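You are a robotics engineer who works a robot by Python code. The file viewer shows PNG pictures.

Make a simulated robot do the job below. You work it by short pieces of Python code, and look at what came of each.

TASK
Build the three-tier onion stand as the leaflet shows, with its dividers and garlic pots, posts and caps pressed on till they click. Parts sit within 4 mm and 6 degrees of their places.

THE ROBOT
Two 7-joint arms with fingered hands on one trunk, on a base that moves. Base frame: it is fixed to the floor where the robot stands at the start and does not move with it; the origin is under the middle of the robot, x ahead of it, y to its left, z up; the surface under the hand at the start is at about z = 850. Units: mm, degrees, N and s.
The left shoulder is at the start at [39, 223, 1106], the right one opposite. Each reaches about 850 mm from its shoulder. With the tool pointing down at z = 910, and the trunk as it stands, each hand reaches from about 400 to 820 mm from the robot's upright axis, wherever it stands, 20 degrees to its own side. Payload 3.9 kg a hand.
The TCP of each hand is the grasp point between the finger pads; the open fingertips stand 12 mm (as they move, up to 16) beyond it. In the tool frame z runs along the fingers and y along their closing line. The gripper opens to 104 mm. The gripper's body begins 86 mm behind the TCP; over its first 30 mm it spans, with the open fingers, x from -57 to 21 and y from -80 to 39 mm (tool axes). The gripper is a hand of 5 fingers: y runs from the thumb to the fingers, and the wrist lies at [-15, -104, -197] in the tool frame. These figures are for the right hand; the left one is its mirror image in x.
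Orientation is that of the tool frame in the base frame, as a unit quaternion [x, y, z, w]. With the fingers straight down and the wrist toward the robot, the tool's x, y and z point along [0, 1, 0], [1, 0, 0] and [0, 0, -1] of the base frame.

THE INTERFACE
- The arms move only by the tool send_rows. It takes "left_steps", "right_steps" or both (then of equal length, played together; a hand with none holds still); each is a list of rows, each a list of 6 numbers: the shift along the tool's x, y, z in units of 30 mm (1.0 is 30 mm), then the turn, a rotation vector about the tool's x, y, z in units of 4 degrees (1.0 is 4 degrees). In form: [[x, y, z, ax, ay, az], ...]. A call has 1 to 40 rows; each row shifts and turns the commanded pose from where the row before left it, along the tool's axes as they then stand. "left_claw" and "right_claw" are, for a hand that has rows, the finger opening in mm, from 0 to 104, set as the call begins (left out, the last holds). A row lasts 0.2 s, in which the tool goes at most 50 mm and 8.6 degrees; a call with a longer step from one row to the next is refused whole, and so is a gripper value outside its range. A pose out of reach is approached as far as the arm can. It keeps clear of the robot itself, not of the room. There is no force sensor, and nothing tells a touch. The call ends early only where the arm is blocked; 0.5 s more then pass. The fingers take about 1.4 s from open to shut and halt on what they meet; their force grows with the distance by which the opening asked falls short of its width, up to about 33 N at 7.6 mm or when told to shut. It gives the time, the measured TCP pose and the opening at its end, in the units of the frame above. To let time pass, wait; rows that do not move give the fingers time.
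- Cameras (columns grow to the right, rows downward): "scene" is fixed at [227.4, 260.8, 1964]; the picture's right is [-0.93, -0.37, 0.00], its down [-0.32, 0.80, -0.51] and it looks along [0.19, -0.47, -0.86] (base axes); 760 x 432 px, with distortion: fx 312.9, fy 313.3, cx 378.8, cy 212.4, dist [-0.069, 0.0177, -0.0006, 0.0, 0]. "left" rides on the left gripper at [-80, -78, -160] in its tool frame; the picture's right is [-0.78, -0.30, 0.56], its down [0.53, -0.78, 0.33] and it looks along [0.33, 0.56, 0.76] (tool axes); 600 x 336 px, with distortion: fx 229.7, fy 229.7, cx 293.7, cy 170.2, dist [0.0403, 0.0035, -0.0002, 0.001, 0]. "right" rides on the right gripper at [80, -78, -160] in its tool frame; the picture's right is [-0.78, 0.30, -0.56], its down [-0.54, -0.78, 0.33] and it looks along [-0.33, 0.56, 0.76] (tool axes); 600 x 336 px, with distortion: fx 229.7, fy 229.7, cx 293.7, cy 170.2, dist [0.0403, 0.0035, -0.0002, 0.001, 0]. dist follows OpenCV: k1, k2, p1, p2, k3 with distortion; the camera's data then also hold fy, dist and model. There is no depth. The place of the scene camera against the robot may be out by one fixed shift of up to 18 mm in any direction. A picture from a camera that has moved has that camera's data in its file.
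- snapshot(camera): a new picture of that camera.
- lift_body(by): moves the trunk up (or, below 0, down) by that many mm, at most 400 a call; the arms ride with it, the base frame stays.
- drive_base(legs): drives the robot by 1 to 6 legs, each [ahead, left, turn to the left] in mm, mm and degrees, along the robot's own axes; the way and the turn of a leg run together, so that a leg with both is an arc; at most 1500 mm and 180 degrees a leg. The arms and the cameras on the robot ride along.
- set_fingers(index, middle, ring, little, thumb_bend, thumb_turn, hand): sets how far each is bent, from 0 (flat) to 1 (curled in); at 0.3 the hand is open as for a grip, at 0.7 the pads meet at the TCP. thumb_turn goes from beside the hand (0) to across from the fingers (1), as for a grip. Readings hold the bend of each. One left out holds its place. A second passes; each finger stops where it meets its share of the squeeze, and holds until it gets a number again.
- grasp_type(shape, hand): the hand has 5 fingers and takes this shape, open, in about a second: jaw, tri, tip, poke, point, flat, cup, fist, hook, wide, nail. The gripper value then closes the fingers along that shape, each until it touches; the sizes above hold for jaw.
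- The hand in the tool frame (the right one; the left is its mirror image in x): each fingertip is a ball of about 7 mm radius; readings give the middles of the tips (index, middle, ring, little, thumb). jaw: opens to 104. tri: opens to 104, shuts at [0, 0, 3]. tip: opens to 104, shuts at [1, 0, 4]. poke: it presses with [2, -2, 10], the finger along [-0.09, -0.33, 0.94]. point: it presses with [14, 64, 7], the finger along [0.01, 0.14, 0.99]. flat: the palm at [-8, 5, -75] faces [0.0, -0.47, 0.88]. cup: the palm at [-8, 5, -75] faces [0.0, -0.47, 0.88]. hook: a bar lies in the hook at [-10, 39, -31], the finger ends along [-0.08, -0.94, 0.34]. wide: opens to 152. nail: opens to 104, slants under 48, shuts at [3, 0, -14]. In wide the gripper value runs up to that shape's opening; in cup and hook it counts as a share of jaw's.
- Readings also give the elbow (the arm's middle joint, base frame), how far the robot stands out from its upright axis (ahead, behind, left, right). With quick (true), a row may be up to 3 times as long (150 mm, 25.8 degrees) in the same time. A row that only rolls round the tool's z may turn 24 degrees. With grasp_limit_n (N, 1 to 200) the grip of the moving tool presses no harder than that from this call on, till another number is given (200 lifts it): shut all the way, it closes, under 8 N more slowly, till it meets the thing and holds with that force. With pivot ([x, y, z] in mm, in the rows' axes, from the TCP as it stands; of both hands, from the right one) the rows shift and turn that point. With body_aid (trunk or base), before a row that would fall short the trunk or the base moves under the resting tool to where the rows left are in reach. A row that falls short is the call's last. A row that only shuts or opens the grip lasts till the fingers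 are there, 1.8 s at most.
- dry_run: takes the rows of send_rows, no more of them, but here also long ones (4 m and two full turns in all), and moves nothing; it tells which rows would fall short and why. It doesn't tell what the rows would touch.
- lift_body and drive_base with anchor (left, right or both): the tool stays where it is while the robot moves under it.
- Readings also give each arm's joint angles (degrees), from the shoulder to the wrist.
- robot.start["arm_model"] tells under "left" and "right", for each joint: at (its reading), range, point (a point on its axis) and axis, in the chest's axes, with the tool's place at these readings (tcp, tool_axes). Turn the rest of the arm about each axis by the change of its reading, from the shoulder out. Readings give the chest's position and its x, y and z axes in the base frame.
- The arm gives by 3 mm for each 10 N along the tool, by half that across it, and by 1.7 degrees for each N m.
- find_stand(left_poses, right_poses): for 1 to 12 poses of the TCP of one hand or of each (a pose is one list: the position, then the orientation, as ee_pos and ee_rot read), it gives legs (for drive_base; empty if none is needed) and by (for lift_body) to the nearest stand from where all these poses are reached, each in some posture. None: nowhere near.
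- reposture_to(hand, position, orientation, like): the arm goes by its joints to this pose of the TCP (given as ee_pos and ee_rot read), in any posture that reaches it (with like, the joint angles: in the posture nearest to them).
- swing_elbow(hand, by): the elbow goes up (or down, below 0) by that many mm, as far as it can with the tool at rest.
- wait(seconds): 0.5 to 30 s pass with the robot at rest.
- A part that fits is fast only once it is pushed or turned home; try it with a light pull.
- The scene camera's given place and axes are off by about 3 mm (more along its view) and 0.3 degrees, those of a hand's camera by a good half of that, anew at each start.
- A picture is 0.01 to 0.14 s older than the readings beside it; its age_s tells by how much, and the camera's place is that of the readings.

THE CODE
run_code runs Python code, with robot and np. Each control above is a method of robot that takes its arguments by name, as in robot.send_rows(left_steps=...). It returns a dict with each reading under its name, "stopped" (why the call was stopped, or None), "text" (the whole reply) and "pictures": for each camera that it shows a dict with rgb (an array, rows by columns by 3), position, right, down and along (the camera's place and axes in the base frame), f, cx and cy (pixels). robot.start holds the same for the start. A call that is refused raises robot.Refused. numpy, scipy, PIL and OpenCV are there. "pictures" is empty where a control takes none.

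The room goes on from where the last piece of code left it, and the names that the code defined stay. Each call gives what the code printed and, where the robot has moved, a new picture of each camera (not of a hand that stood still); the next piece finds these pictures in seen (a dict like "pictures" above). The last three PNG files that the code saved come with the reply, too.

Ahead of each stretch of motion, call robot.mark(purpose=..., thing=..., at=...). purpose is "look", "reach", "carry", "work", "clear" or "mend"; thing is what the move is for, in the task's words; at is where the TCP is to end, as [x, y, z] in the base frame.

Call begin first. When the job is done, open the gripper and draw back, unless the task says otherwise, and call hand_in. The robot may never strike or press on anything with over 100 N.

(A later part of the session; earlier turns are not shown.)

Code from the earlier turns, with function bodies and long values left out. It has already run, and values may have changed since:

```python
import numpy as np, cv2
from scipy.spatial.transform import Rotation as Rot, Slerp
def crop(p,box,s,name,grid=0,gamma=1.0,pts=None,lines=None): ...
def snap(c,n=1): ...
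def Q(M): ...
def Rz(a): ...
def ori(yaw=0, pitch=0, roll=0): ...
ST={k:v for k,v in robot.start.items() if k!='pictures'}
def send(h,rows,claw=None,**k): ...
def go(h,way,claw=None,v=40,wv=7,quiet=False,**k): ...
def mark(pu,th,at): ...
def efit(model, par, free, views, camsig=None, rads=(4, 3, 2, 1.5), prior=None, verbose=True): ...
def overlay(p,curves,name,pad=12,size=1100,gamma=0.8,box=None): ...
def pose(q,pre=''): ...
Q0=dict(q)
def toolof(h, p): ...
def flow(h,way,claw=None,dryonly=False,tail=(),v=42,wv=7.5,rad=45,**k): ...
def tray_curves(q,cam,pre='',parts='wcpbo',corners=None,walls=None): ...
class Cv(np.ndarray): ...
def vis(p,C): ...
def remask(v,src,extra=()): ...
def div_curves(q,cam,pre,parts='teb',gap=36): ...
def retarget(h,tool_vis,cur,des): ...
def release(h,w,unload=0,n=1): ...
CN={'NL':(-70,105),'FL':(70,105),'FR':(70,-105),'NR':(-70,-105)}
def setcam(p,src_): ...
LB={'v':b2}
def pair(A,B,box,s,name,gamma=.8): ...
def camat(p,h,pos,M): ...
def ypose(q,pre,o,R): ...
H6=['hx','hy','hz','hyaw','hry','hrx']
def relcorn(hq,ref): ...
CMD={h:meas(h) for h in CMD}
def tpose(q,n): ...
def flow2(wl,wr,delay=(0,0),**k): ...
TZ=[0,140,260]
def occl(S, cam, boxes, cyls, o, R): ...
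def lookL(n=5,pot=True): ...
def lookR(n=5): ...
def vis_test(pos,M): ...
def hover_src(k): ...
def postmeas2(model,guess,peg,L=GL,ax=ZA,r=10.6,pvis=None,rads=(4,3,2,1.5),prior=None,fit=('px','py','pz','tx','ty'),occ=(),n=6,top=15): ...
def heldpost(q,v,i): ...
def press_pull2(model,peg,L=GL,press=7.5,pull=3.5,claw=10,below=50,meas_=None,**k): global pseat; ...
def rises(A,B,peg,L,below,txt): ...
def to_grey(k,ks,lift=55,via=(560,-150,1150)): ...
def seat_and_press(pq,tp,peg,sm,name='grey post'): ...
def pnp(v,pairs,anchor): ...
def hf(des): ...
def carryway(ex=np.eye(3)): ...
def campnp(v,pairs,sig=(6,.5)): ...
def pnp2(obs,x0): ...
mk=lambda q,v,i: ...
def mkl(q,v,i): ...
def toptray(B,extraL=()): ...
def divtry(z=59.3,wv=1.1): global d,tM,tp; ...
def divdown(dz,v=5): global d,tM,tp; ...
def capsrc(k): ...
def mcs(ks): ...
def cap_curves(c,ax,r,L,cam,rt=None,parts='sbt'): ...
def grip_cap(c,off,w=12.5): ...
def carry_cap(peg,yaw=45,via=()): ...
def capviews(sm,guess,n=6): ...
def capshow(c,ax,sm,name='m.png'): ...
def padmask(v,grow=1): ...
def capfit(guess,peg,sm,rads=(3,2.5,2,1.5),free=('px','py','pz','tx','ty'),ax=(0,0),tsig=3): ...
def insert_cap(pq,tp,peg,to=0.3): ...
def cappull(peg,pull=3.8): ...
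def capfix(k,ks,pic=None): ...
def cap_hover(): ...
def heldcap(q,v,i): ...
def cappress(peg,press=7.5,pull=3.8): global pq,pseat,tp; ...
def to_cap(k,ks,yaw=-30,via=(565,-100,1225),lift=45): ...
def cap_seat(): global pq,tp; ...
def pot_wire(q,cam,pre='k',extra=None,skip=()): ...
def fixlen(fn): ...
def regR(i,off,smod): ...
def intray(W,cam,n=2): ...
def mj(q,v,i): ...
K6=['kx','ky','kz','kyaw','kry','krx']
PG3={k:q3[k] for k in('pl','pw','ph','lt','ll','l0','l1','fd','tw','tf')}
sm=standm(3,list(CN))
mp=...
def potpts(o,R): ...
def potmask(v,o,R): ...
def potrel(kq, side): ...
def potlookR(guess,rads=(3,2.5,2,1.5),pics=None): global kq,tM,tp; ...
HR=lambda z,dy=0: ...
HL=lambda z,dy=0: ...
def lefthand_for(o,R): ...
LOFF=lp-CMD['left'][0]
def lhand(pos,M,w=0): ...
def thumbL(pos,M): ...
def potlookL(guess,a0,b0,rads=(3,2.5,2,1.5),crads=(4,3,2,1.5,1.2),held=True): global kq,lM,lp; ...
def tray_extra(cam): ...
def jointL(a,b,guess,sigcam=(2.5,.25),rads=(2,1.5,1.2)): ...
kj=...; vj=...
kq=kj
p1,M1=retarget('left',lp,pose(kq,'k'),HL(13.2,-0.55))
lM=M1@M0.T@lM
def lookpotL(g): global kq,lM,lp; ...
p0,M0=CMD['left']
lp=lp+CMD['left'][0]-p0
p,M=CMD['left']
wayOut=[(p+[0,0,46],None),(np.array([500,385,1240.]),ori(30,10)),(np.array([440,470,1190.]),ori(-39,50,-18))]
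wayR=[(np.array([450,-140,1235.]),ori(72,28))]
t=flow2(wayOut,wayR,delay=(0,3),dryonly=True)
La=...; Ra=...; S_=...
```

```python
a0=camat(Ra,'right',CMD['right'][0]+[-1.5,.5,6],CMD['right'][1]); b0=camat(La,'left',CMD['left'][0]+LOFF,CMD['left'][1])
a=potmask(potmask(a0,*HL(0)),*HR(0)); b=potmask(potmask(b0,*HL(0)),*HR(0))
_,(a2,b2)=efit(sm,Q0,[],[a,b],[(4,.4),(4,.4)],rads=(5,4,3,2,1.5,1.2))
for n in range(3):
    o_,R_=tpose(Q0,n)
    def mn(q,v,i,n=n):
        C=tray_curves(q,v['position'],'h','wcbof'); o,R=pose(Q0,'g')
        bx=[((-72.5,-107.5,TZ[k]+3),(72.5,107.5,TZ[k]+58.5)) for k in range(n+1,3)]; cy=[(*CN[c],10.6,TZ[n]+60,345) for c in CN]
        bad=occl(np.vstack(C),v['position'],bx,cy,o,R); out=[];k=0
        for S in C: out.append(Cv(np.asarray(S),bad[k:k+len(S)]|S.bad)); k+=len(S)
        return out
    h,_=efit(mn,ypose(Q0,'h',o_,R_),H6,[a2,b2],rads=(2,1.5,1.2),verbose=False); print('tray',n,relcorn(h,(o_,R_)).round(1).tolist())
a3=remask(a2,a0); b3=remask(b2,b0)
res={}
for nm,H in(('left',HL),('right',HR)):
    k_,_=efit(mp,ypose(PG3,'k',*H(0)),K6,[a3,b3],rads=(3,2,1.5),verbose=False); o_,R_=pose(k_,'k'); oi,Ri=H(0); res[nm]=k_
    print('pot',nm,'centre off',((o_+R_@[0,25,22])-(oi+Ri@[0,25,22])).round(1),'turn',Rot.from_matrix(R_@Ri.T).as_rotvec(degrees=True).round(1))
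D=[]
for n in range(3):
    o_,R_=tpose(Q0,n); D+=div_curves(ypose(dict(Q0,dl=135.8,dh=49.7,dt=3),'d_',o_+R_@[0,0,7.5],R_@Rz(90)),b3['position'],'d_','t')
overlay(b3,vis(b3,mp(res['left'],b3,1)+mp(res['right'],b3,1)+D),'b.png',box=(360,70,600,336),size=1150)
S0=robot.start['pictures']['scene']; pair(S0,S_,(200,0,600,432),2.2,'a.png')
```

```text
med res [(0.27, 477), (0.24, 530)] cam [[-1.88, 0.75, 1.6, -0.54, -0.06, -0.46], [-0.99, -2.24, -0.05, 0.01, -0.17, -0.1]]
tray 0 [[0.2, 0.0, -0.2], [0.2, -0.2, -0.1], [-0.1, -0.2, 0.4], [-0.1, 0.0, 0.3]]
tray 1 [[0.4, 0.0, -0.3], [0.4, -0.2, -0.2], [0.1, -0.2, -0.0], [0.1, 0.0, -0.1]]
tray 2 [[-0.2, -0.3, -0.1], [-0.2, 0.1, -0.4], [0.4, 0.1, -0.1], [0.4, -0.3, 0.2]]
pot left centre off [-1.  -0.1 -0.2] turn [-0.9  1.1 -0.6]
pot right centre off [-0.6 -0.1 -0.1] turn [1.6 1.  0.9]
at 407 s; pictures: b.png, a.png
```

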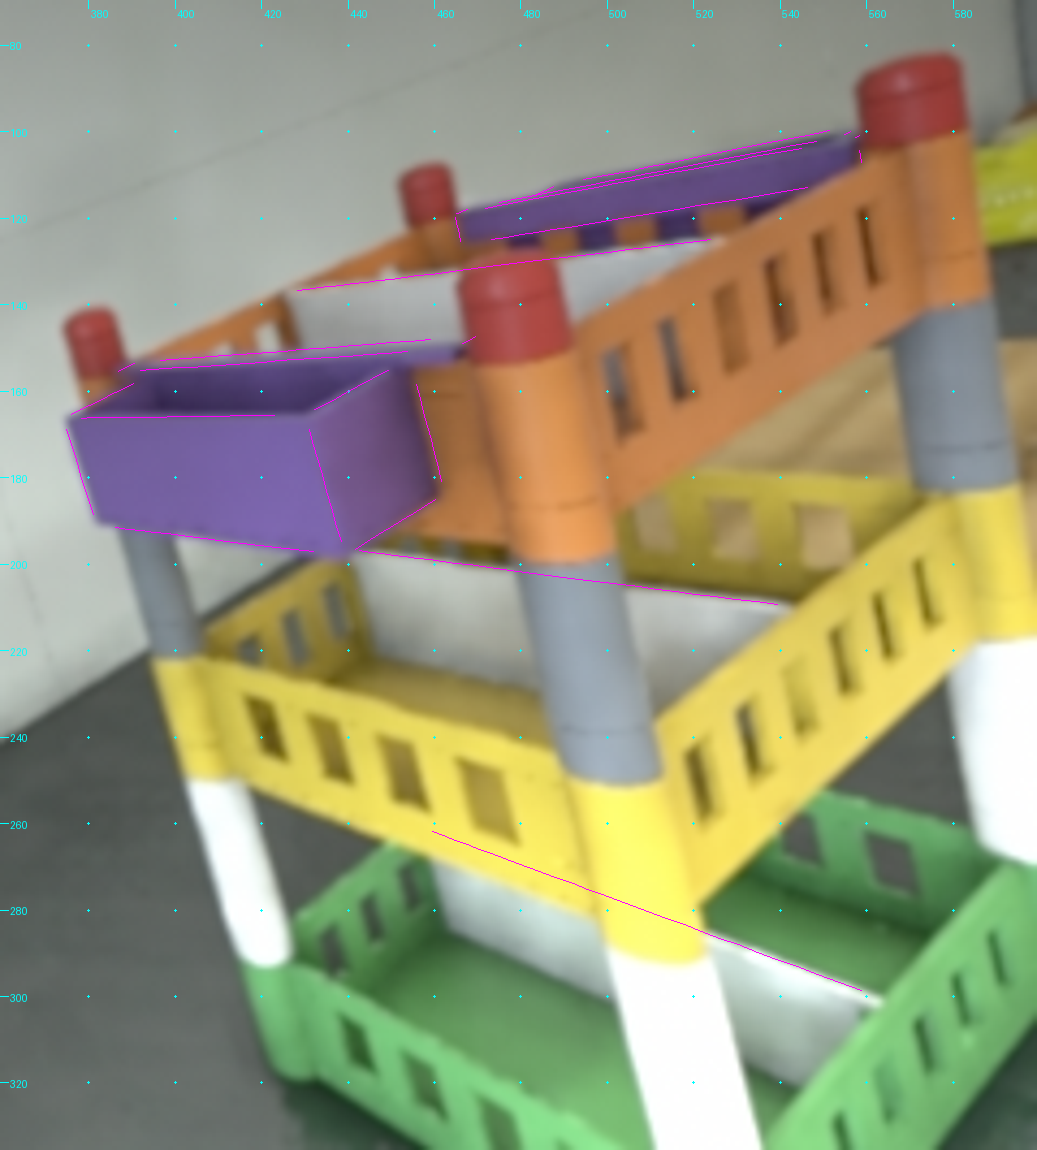

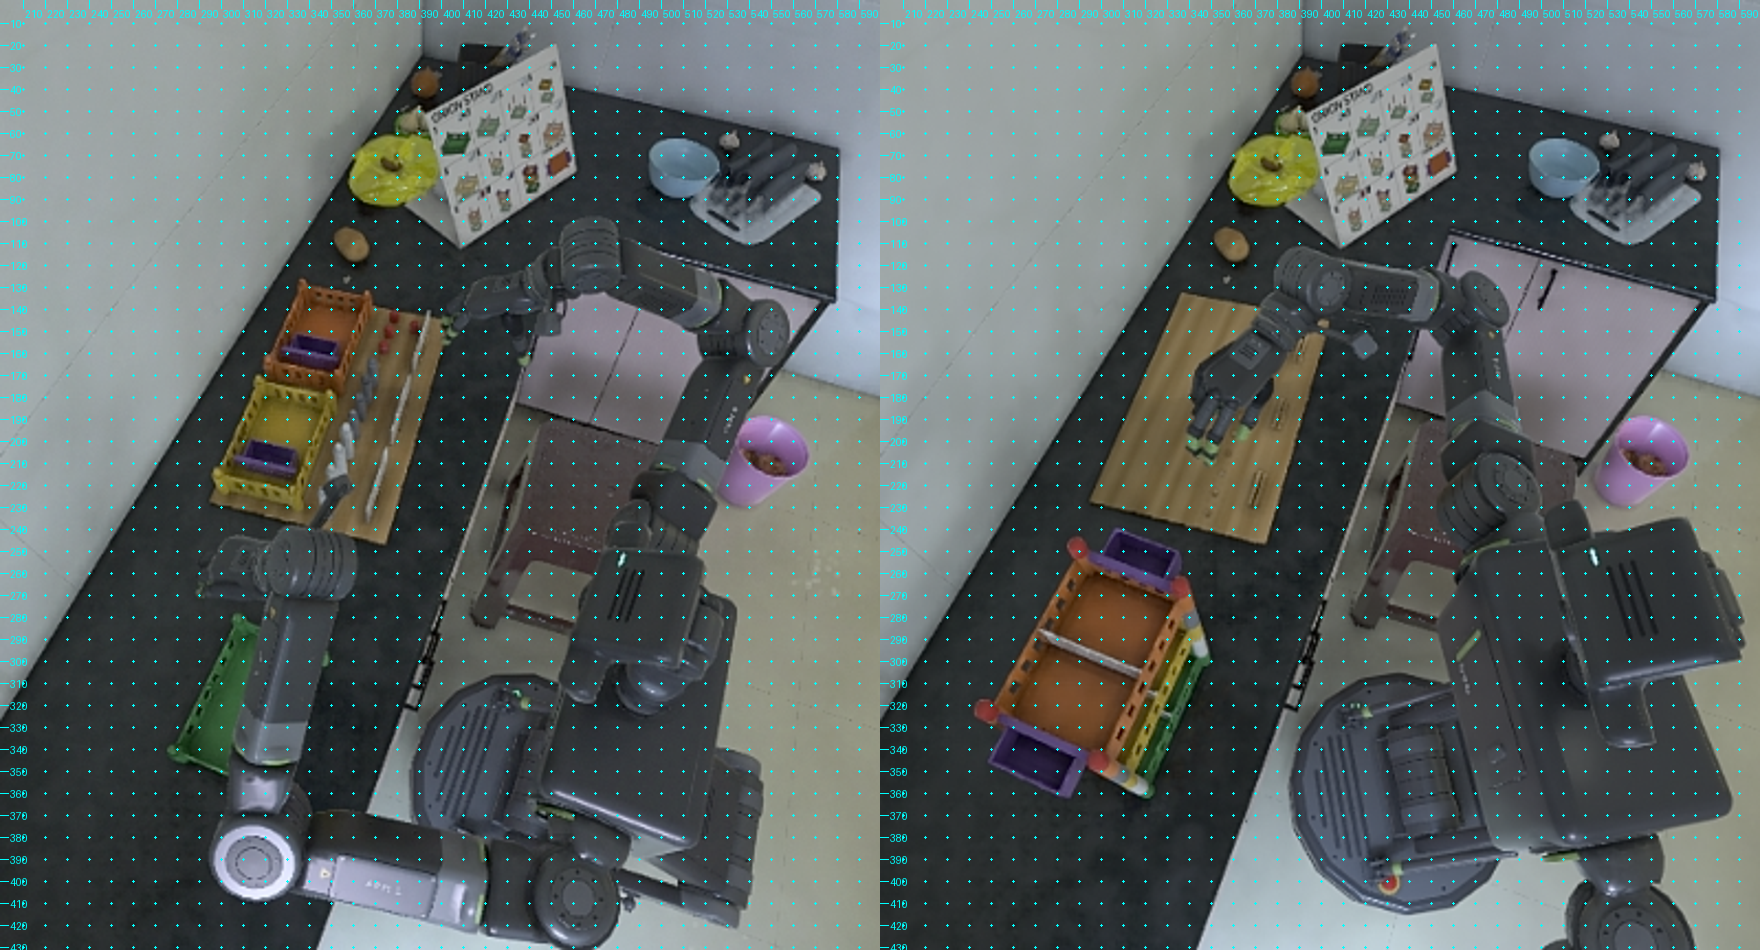

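```python
S_=snap('scene',16); crop(S_,(388,18,468,114),11,'a.png',gamma=1.1)
```

```text
at 407 s; pictures: a.png
```

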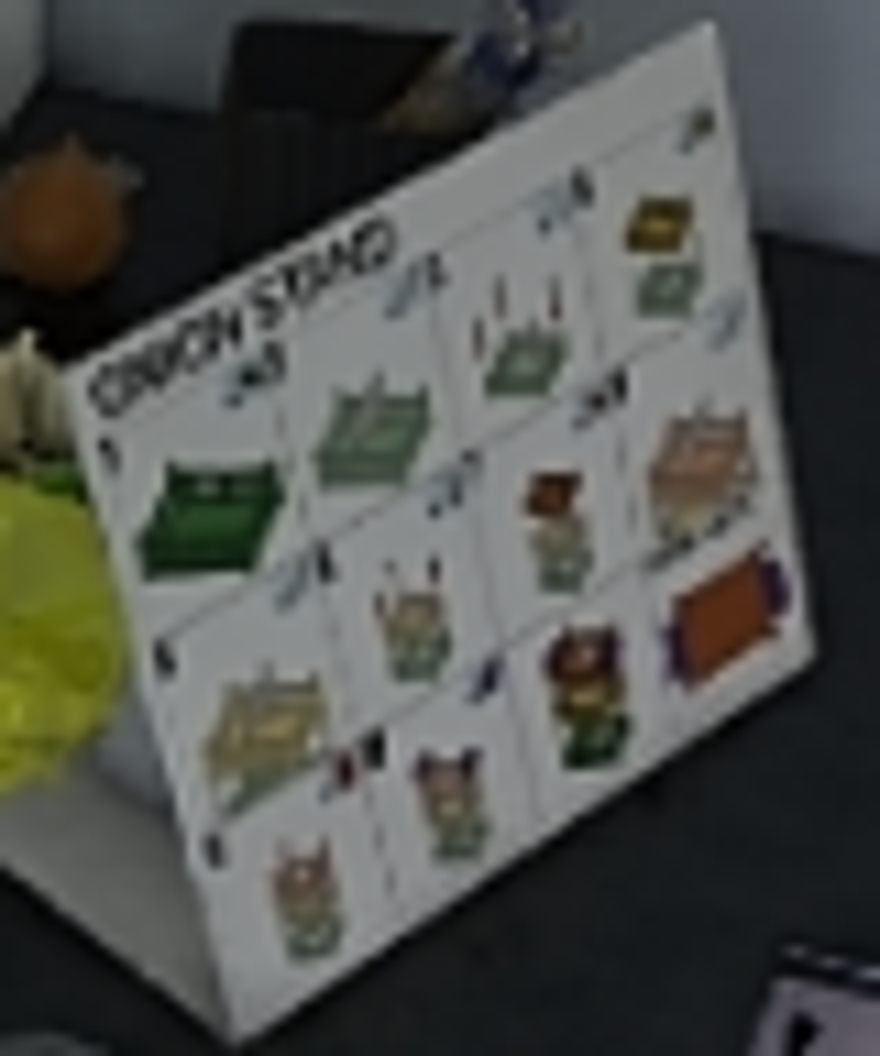

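Request:
hand_in()

```text
Handed in.
```

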